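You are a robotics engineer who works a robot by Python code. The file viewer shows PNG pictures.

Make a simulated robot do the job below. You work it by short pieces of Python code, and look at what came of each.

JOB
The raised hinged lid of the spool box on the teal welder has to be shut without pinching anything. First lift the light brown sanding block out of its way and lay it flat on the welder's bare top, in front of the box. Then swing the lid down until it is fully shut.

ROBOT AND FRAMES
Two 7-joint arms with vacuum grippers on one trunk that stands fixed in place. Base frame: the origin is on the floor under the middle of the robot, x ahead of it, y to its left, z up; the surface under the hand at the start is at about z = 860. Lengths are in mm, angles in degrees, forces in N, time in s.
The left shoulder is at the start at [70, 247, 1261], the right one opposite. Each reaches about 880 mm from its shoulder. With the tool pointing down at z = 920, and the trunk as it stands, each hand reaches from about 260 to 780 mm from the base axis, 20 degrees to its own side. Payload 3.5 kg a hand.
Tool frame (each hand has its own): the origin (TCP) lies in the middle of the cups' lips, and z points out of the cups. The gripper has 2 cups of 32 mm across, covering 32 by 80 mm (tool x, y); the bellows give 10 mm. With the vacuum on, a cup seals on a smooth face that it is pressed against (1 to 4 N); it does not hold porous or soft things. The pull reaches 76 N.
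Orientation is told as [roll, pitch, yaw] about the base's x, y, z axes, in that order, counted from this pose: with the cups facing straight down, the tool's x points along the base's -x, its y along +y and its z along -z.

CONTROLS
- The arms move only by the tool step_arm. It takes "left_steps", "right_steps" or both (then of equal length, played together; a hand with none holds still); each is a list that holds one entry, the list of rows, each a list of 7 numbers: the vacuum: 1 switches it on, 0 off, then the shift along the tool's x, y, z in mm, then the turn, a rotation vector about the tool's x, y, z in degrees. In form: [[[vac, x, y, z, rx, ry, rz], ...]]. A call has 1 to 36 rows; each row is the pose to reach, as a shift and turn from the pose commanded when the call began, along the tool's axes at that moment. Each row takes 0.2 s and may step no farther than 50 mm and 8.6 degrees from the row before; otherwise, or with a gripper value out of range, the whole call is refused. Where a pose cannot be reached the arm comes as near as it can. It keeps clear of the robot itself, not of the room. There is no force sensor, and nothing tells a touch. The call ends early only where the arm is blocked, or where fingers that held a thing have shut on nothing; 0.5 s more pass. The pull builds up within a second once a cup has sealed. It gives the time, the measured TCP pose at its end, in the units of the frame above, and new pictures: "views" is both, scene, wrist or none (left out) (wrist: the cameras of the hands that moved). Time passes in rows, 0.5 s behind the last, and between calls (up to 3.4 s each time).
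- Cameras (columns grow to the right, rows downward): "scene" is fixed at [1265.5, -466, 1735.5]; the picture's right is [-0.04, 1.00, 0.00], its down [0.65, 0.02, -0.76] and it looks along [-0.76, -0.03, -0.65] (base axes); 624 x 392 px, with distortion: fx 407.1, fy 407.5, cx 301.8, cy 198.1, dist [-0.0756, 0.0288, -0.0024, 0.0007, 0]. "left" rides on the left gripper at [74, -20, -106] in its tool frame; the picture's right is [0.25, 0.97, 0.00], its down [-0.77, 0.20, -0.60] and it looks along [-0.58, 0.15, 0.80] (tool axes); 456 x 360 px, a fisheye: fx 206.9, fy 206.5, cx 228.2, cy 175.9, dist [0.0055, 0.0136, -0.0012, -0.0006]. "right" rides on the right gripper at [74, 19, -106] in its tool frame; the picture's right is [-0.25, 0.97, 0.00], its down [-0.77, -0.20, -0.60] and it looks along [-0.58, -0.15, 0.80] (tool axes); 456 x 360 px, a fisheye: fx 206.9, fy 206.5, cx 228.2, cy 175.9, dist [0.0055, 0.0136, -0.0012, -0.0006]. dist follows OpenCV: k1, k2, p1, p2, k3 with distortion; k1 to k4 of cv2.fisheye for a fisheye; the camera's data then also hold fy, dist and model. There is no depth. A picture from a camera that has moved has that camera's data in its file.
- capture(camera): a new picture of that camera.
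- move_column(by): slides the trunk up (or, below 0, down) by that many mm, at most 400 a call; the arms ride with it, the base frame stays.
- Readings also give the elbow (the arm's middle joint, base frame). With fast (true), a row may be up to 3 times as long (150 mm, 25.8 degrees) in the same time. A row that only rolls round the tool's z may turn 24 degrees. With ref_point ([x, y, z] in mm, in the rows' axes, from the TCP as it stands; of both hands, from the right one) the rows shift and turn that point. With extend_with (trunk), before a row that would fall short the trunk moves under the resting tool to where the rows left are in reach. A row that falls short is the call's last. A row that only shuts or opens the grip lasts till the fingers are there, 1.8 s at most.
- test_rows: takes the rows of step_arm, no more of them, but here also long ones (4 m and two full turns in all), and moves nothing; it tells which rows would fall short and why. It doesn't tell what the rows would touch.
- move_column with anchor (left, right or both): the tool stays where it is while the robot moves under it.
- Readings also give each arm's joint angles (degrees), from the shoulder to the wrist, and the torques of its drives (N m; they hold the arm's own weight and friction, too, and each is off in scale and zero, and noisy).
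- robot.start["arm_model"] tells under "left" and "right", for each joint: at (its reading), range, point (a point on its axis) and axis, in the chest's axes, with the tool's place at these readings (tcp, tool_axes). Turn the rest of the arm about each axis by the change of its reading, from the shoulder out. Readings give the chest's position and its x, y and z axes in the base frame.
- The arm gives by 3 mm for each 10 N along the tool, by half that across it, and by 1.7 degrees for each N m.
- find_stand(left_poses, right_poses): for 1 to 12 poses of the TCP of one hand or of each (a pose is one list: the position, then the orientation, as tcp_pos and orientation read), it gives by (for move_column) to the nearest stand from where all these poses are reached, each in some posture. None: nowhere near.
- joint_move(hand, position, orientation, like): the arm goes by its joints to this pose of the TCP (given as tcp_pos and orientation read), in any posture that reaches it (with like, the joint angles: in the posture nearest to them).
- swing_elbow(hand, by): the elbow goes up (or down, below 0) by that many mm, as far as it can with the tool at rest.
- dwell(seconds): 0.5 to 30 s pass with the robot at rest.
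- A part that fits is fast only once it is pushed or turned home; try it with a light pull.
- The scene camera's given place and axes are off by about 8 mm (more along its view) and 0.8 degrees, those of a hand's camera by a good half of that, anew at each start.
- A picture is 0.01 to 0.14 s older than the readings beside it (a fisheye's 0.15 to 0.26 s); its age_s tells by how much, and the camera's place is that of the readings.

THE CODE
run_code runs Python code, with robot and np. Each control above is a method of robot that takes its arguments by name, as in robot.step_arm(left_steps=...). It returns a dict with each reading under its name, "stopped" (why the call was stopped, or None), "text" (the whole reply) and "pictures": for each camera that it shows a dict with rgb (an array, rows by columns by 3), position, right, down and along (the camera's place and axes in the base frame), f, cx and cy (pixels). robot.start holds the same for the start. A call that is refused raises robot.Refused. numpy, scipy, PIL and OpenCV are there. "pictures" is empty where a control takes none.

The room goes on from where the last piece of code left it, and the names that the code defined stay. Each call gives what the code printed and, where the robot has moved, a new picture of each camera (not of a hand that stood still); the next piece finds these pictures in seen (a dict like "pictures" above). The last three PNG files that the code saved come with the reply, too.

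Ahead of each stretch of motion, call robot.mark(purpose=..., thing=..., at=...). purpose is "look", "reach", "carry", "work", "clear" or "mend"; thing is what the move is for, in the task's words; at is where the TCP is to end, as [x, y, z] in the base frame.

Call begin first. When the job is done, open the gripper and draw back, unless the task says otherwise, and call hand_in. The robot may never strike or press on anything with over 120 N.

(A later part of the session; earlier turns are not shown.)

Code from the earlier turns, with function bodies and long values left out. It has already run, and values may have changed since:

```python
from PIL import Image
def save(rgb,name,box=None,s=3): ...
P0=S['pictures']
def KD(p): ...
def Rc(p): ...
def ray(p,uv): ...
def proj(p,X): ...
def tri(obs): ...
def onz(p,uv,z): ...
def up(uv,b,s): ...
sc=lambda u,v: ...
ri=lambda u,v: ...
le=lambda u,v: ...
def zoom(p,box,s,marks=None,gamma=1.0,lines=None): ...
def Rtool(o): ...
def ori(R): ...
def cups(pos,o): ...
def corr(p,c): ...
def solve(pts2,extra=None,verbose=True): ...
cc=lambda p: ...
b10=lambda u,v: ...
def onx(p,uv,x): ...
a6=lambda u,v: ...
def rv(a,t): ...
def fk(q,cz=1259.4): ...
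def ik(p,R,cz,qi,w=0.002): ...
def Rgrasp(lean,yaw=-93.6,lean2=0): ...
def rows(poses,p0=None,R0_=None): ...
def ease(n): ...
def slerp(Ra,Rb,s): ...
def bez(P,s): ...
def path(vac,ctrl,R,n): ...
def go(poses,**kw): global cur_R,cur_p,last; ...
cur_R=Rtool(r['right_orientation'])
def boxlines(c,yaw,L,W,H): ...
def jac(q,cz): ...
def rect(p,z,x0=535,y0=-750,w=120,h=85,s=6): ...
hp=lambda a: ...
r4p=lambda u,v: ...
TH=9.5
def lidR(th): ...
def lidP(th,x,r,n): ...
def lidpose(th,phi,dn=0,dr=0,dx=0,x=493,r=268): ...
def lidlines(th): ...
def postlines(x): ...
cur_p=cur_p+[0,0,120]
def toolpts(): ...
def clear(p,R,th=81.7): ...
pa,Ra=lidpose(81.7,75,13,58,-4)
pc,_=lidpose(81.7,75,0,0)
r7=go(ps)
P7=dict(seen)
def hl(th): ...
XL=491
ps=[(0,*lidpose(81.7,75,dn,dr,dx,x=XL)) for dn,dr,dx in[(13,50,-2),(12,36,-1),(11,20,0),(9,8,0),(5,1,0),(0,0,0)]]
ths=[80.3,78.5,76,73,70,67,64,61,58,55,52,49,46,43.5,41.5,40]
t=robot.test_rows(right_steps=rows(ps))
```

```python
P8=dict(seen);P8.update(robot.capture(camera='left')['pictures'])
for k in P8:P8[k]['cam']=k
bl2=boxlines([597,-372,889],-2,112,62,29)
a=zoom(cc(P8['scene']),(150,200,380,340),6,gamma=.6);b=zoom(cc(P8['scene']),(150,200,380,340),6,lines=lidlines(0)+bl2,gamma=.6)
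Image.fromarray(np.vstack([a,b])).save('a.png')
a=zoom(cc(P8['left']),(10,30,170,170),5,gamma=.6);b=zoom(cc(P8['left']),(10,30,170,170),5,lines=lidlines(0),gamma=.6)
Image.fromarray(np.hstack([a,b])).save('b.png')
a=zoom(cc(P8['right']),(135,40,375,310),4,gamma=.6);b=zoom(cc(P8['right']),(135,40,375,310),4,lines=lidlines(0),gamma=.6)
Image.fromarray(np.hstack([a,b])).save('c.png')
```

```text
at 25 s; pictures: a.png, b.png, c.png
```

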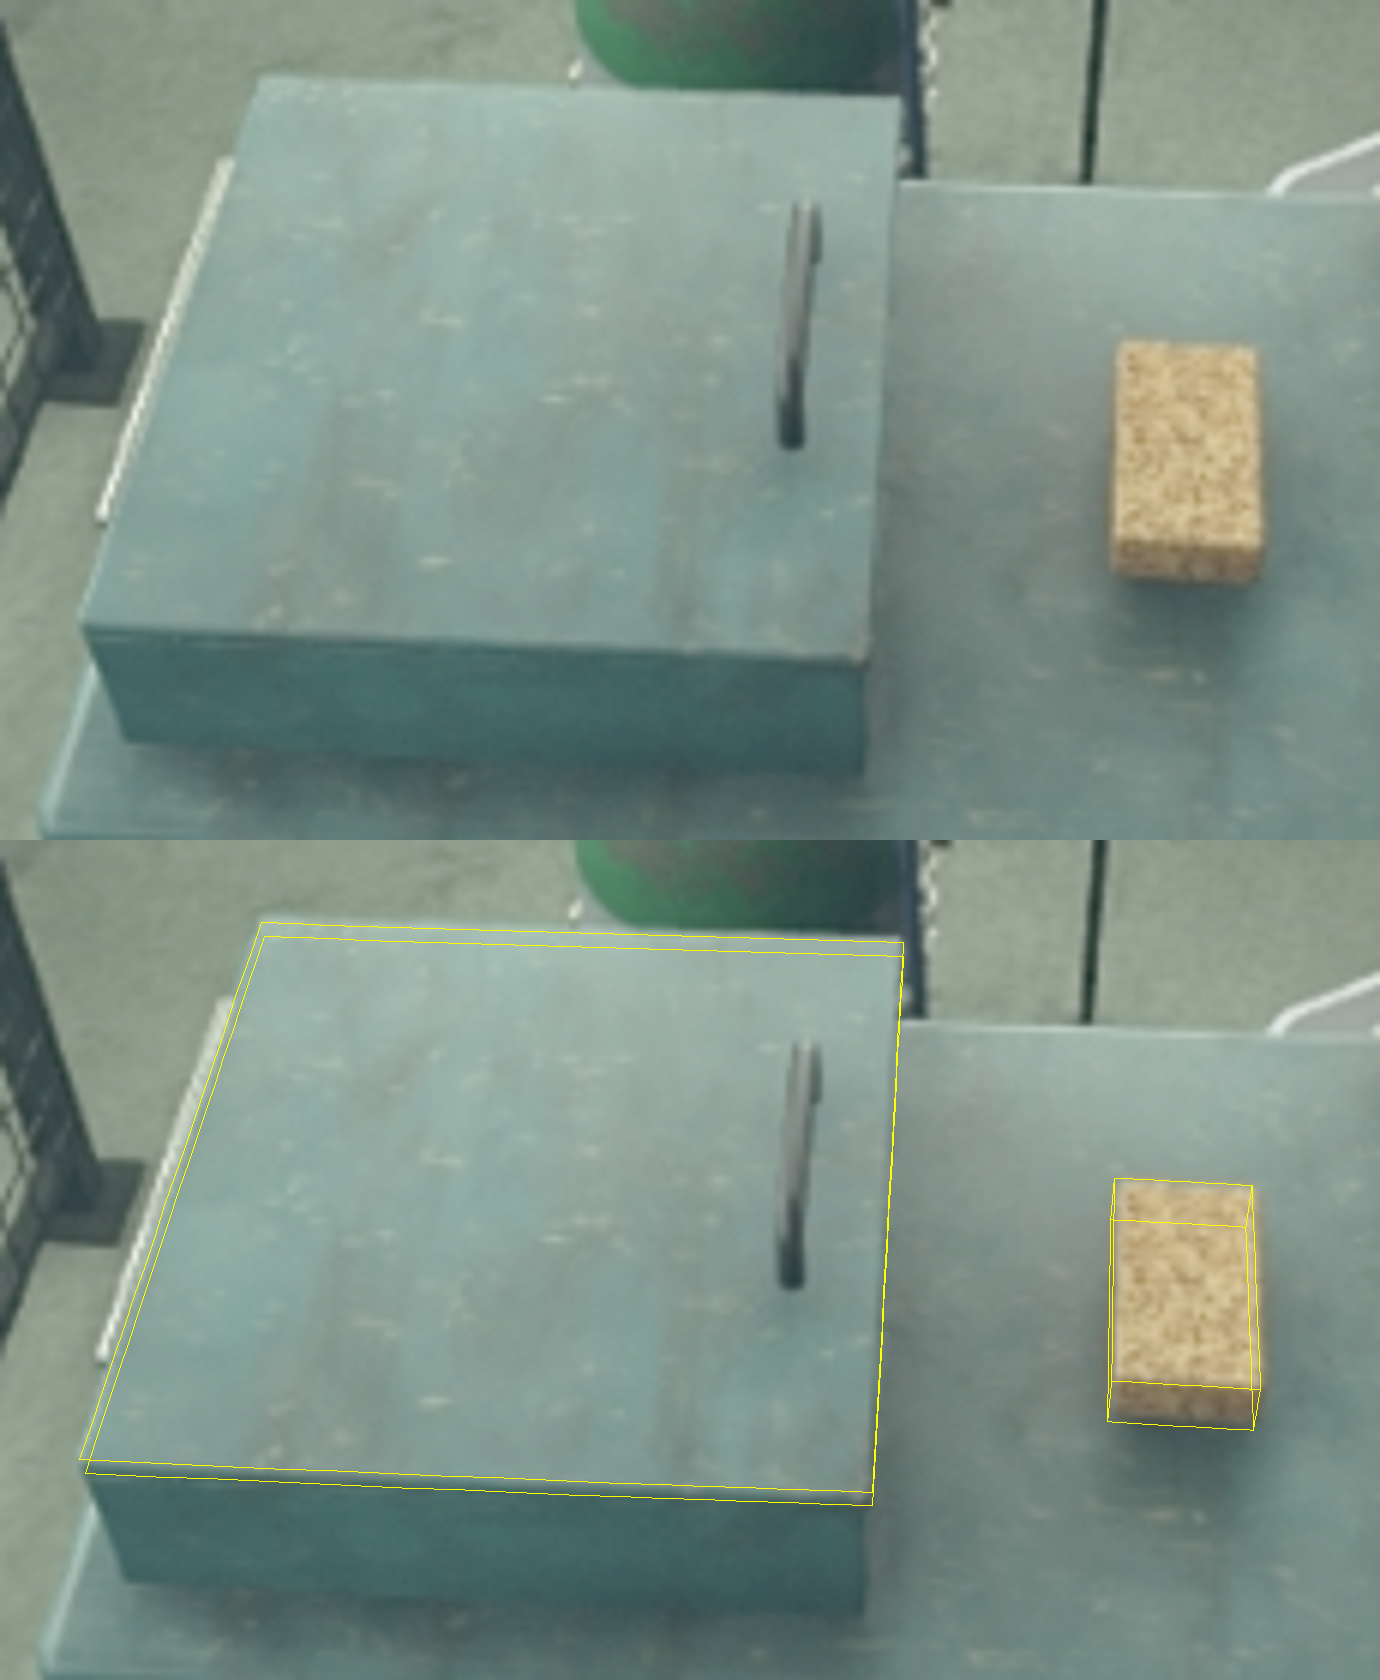

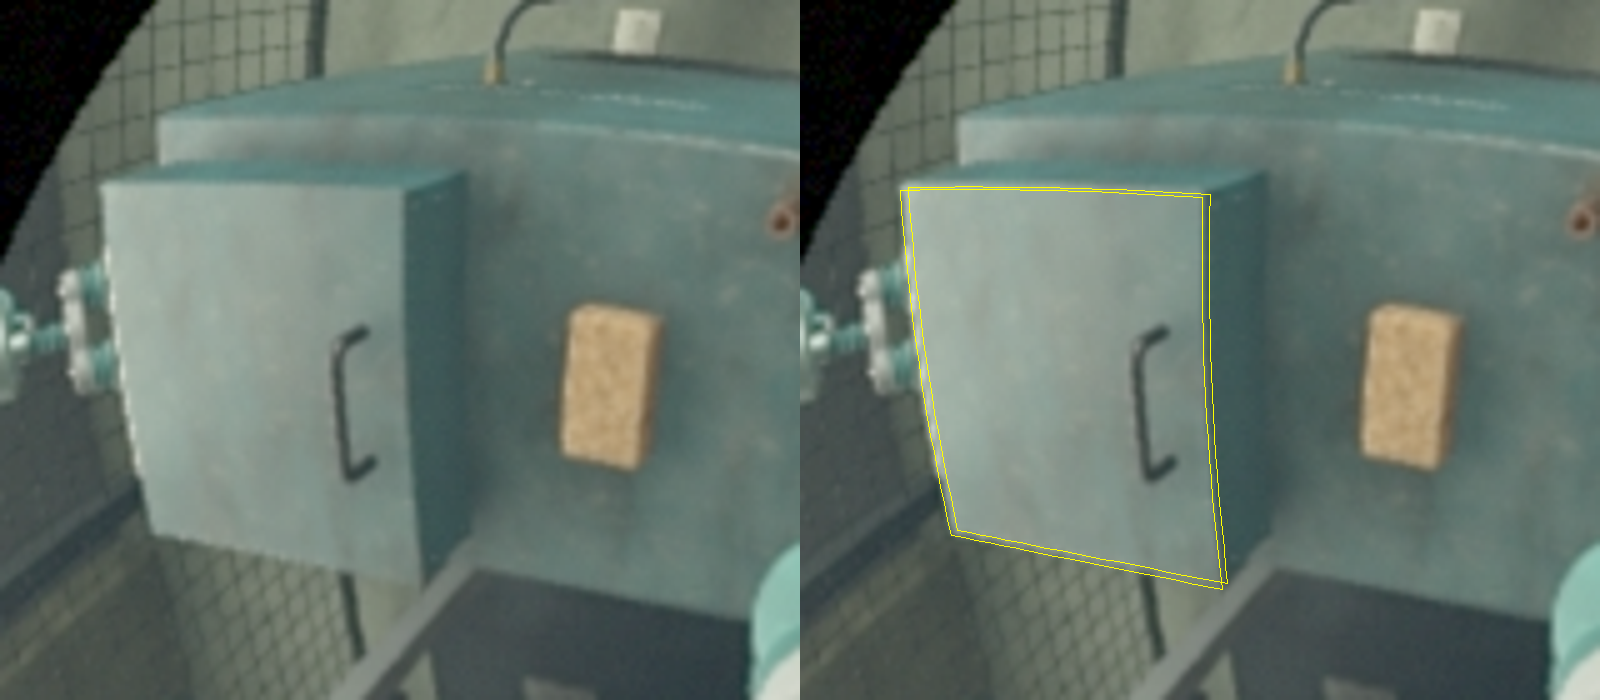

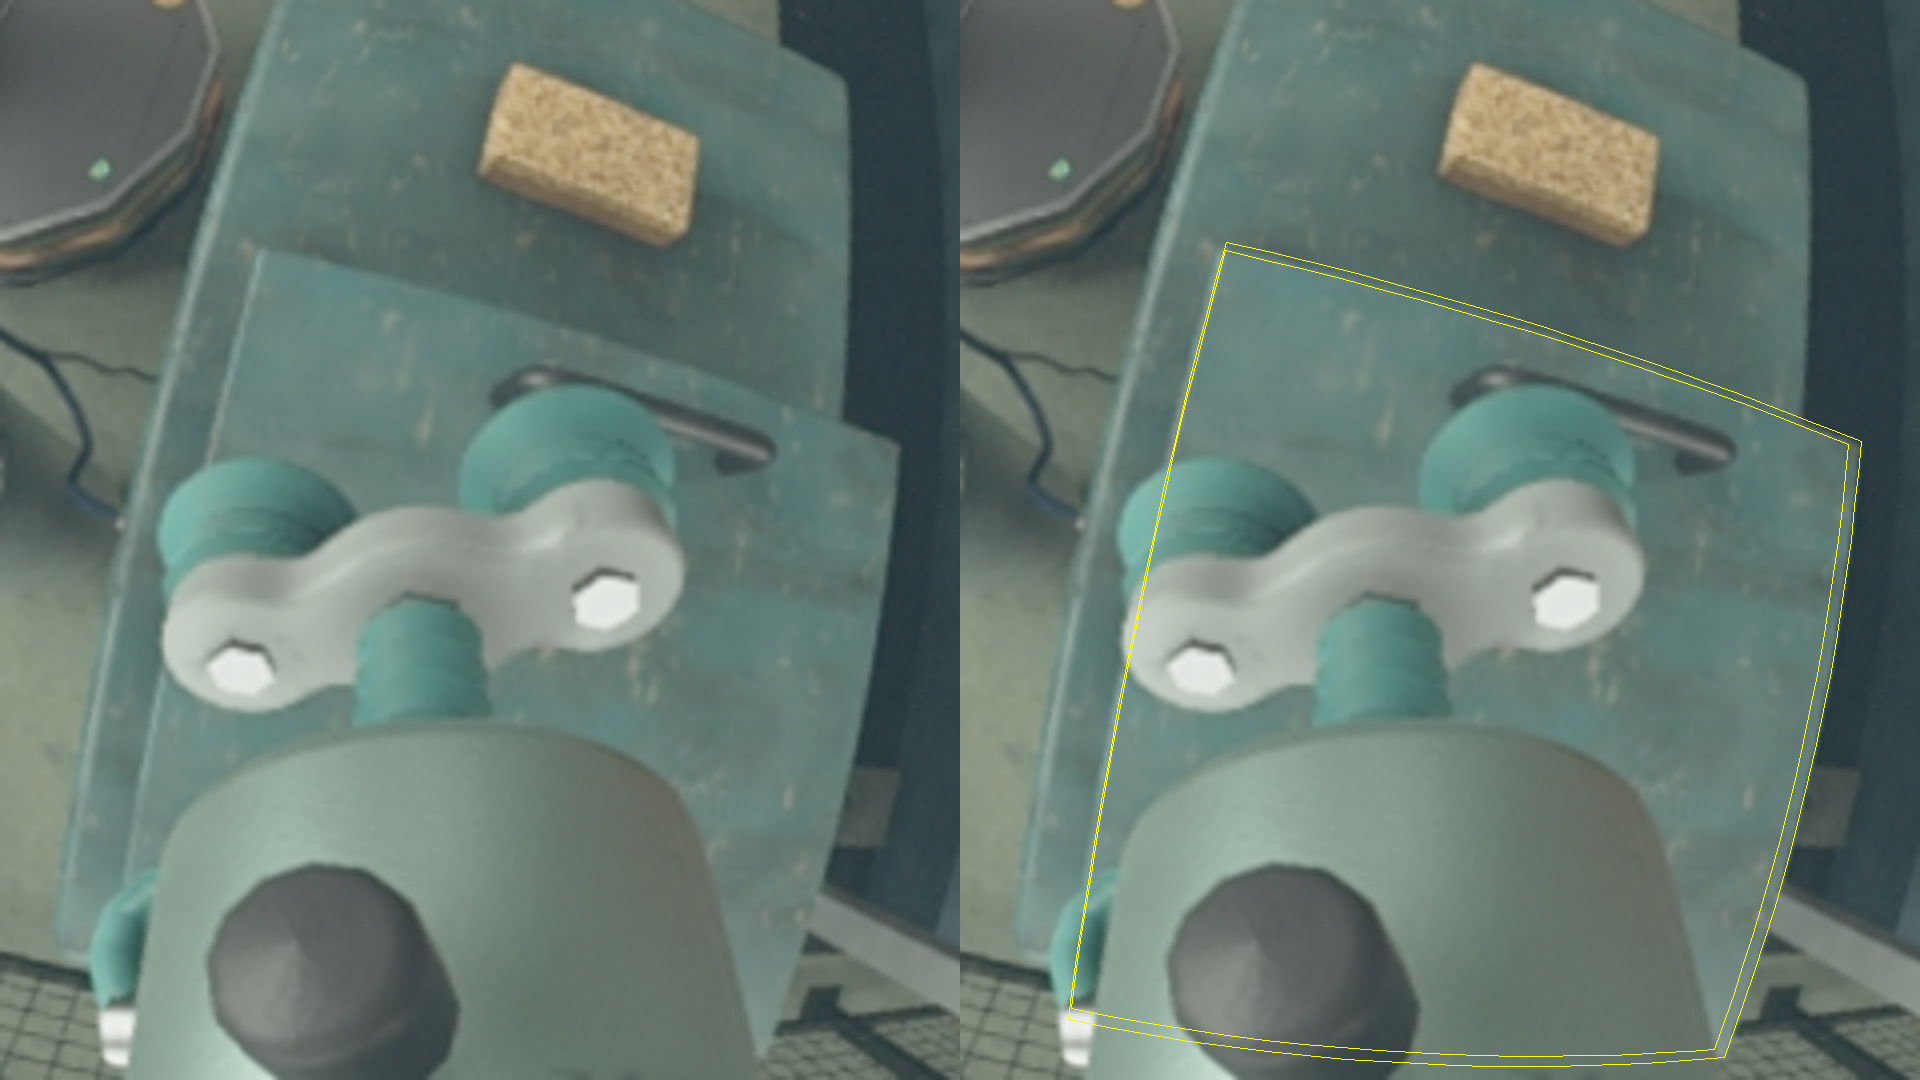

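```python
pe=np.array([455,-585,1195.])
robot.mark(purpose='clear',thing='hinged lid of the spool box',at=pe.tolist())
r9=go(path(0,[pe],slerp(cur_R,Rtool([0,0,-60]),0.4),6),views='scene')
n=r9['pictures']['scene']['rgb'].astype(float);o=P0['scene']['rgb'].astype(float)
Image.fromarray(np.hstack([zoom(P0['scene'],(130,100,450,392),3,gamma=.7),zoom(r9['pictures']['scene'],(130,100,450,392),3,gamma=.7)])).save('a.png')
```

```text
clock: 27.1
left_tcp_pos: [380.0, -72.6, 1445.0]
left_orientation: [0.0, -0.1, 0.1]
left_joint angles: [160.0, -8.9, 66.5, 80.3, 66.8, -73.8, 0.0]
left_joint torques: [8.67, 11.8, 4.07, -8.83, -0.07, 0.1, -0.15]
left_elbow: [197.9, 162.1, 1653.3]
right_tcp_pos: [454.2, -583.9, 1194.5]
right_orientation: [12.4, 20.7, -57.8]
right_joint angles: [144.0, 37.6, -39.0, 77.4, -38.1, -67.3, 41.8]
right_joint torques: [14.37, -12.98, 0.8, -6.39, -0.5, -0.14, 0.08]
right_elbow: [250.0, -480.0, 1535.8]
right joints allow a turn about the tool's z of: [210.0, -240.0]
trunk travel left (down, up): [-827.0, 13.0]
chest position: [-0.1, -0.7, 1329.7]
chest axes: [[1.0, -0.0001, -0.0002], [0.0001, 1.0, 0.0001], [0.0002, -0.0001, 1.0]] 
stopped None
aim [ 455. -585. 1195.] [ 12.6  20.6 -57.7] err [-0.8  1.1 -0.5]
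at 27 s; pictures: scene, right, a.png
```

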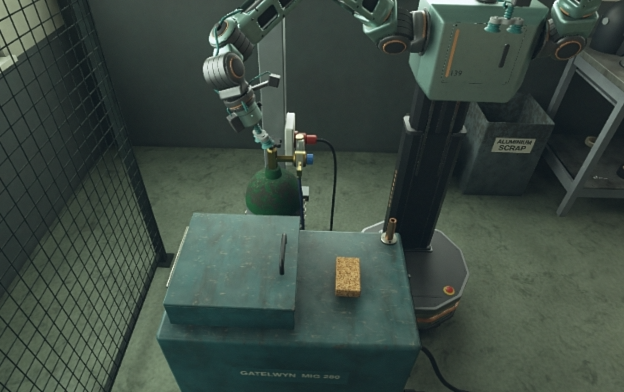

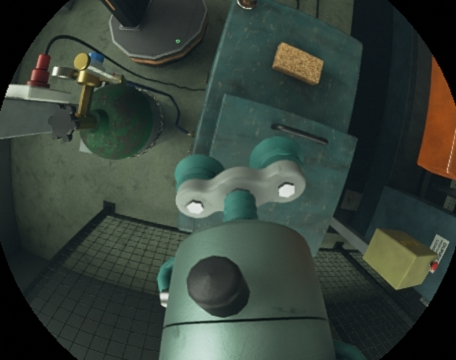

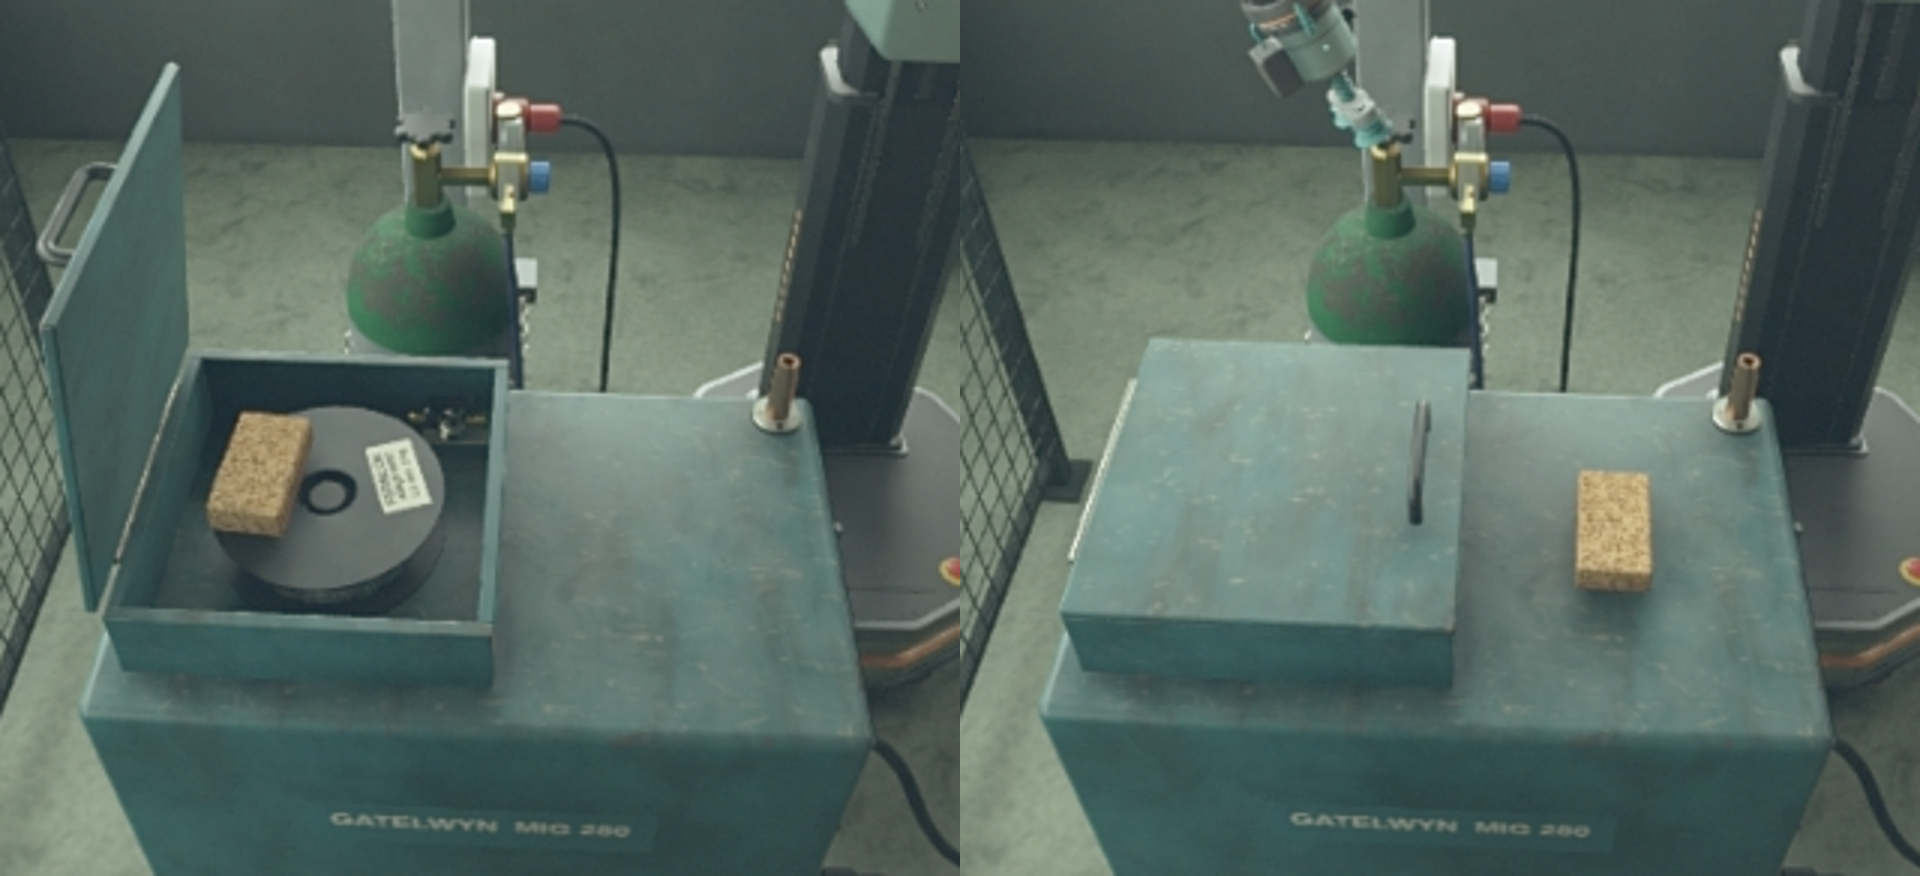

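Request:
hand_in()

```text
Handed in.
```

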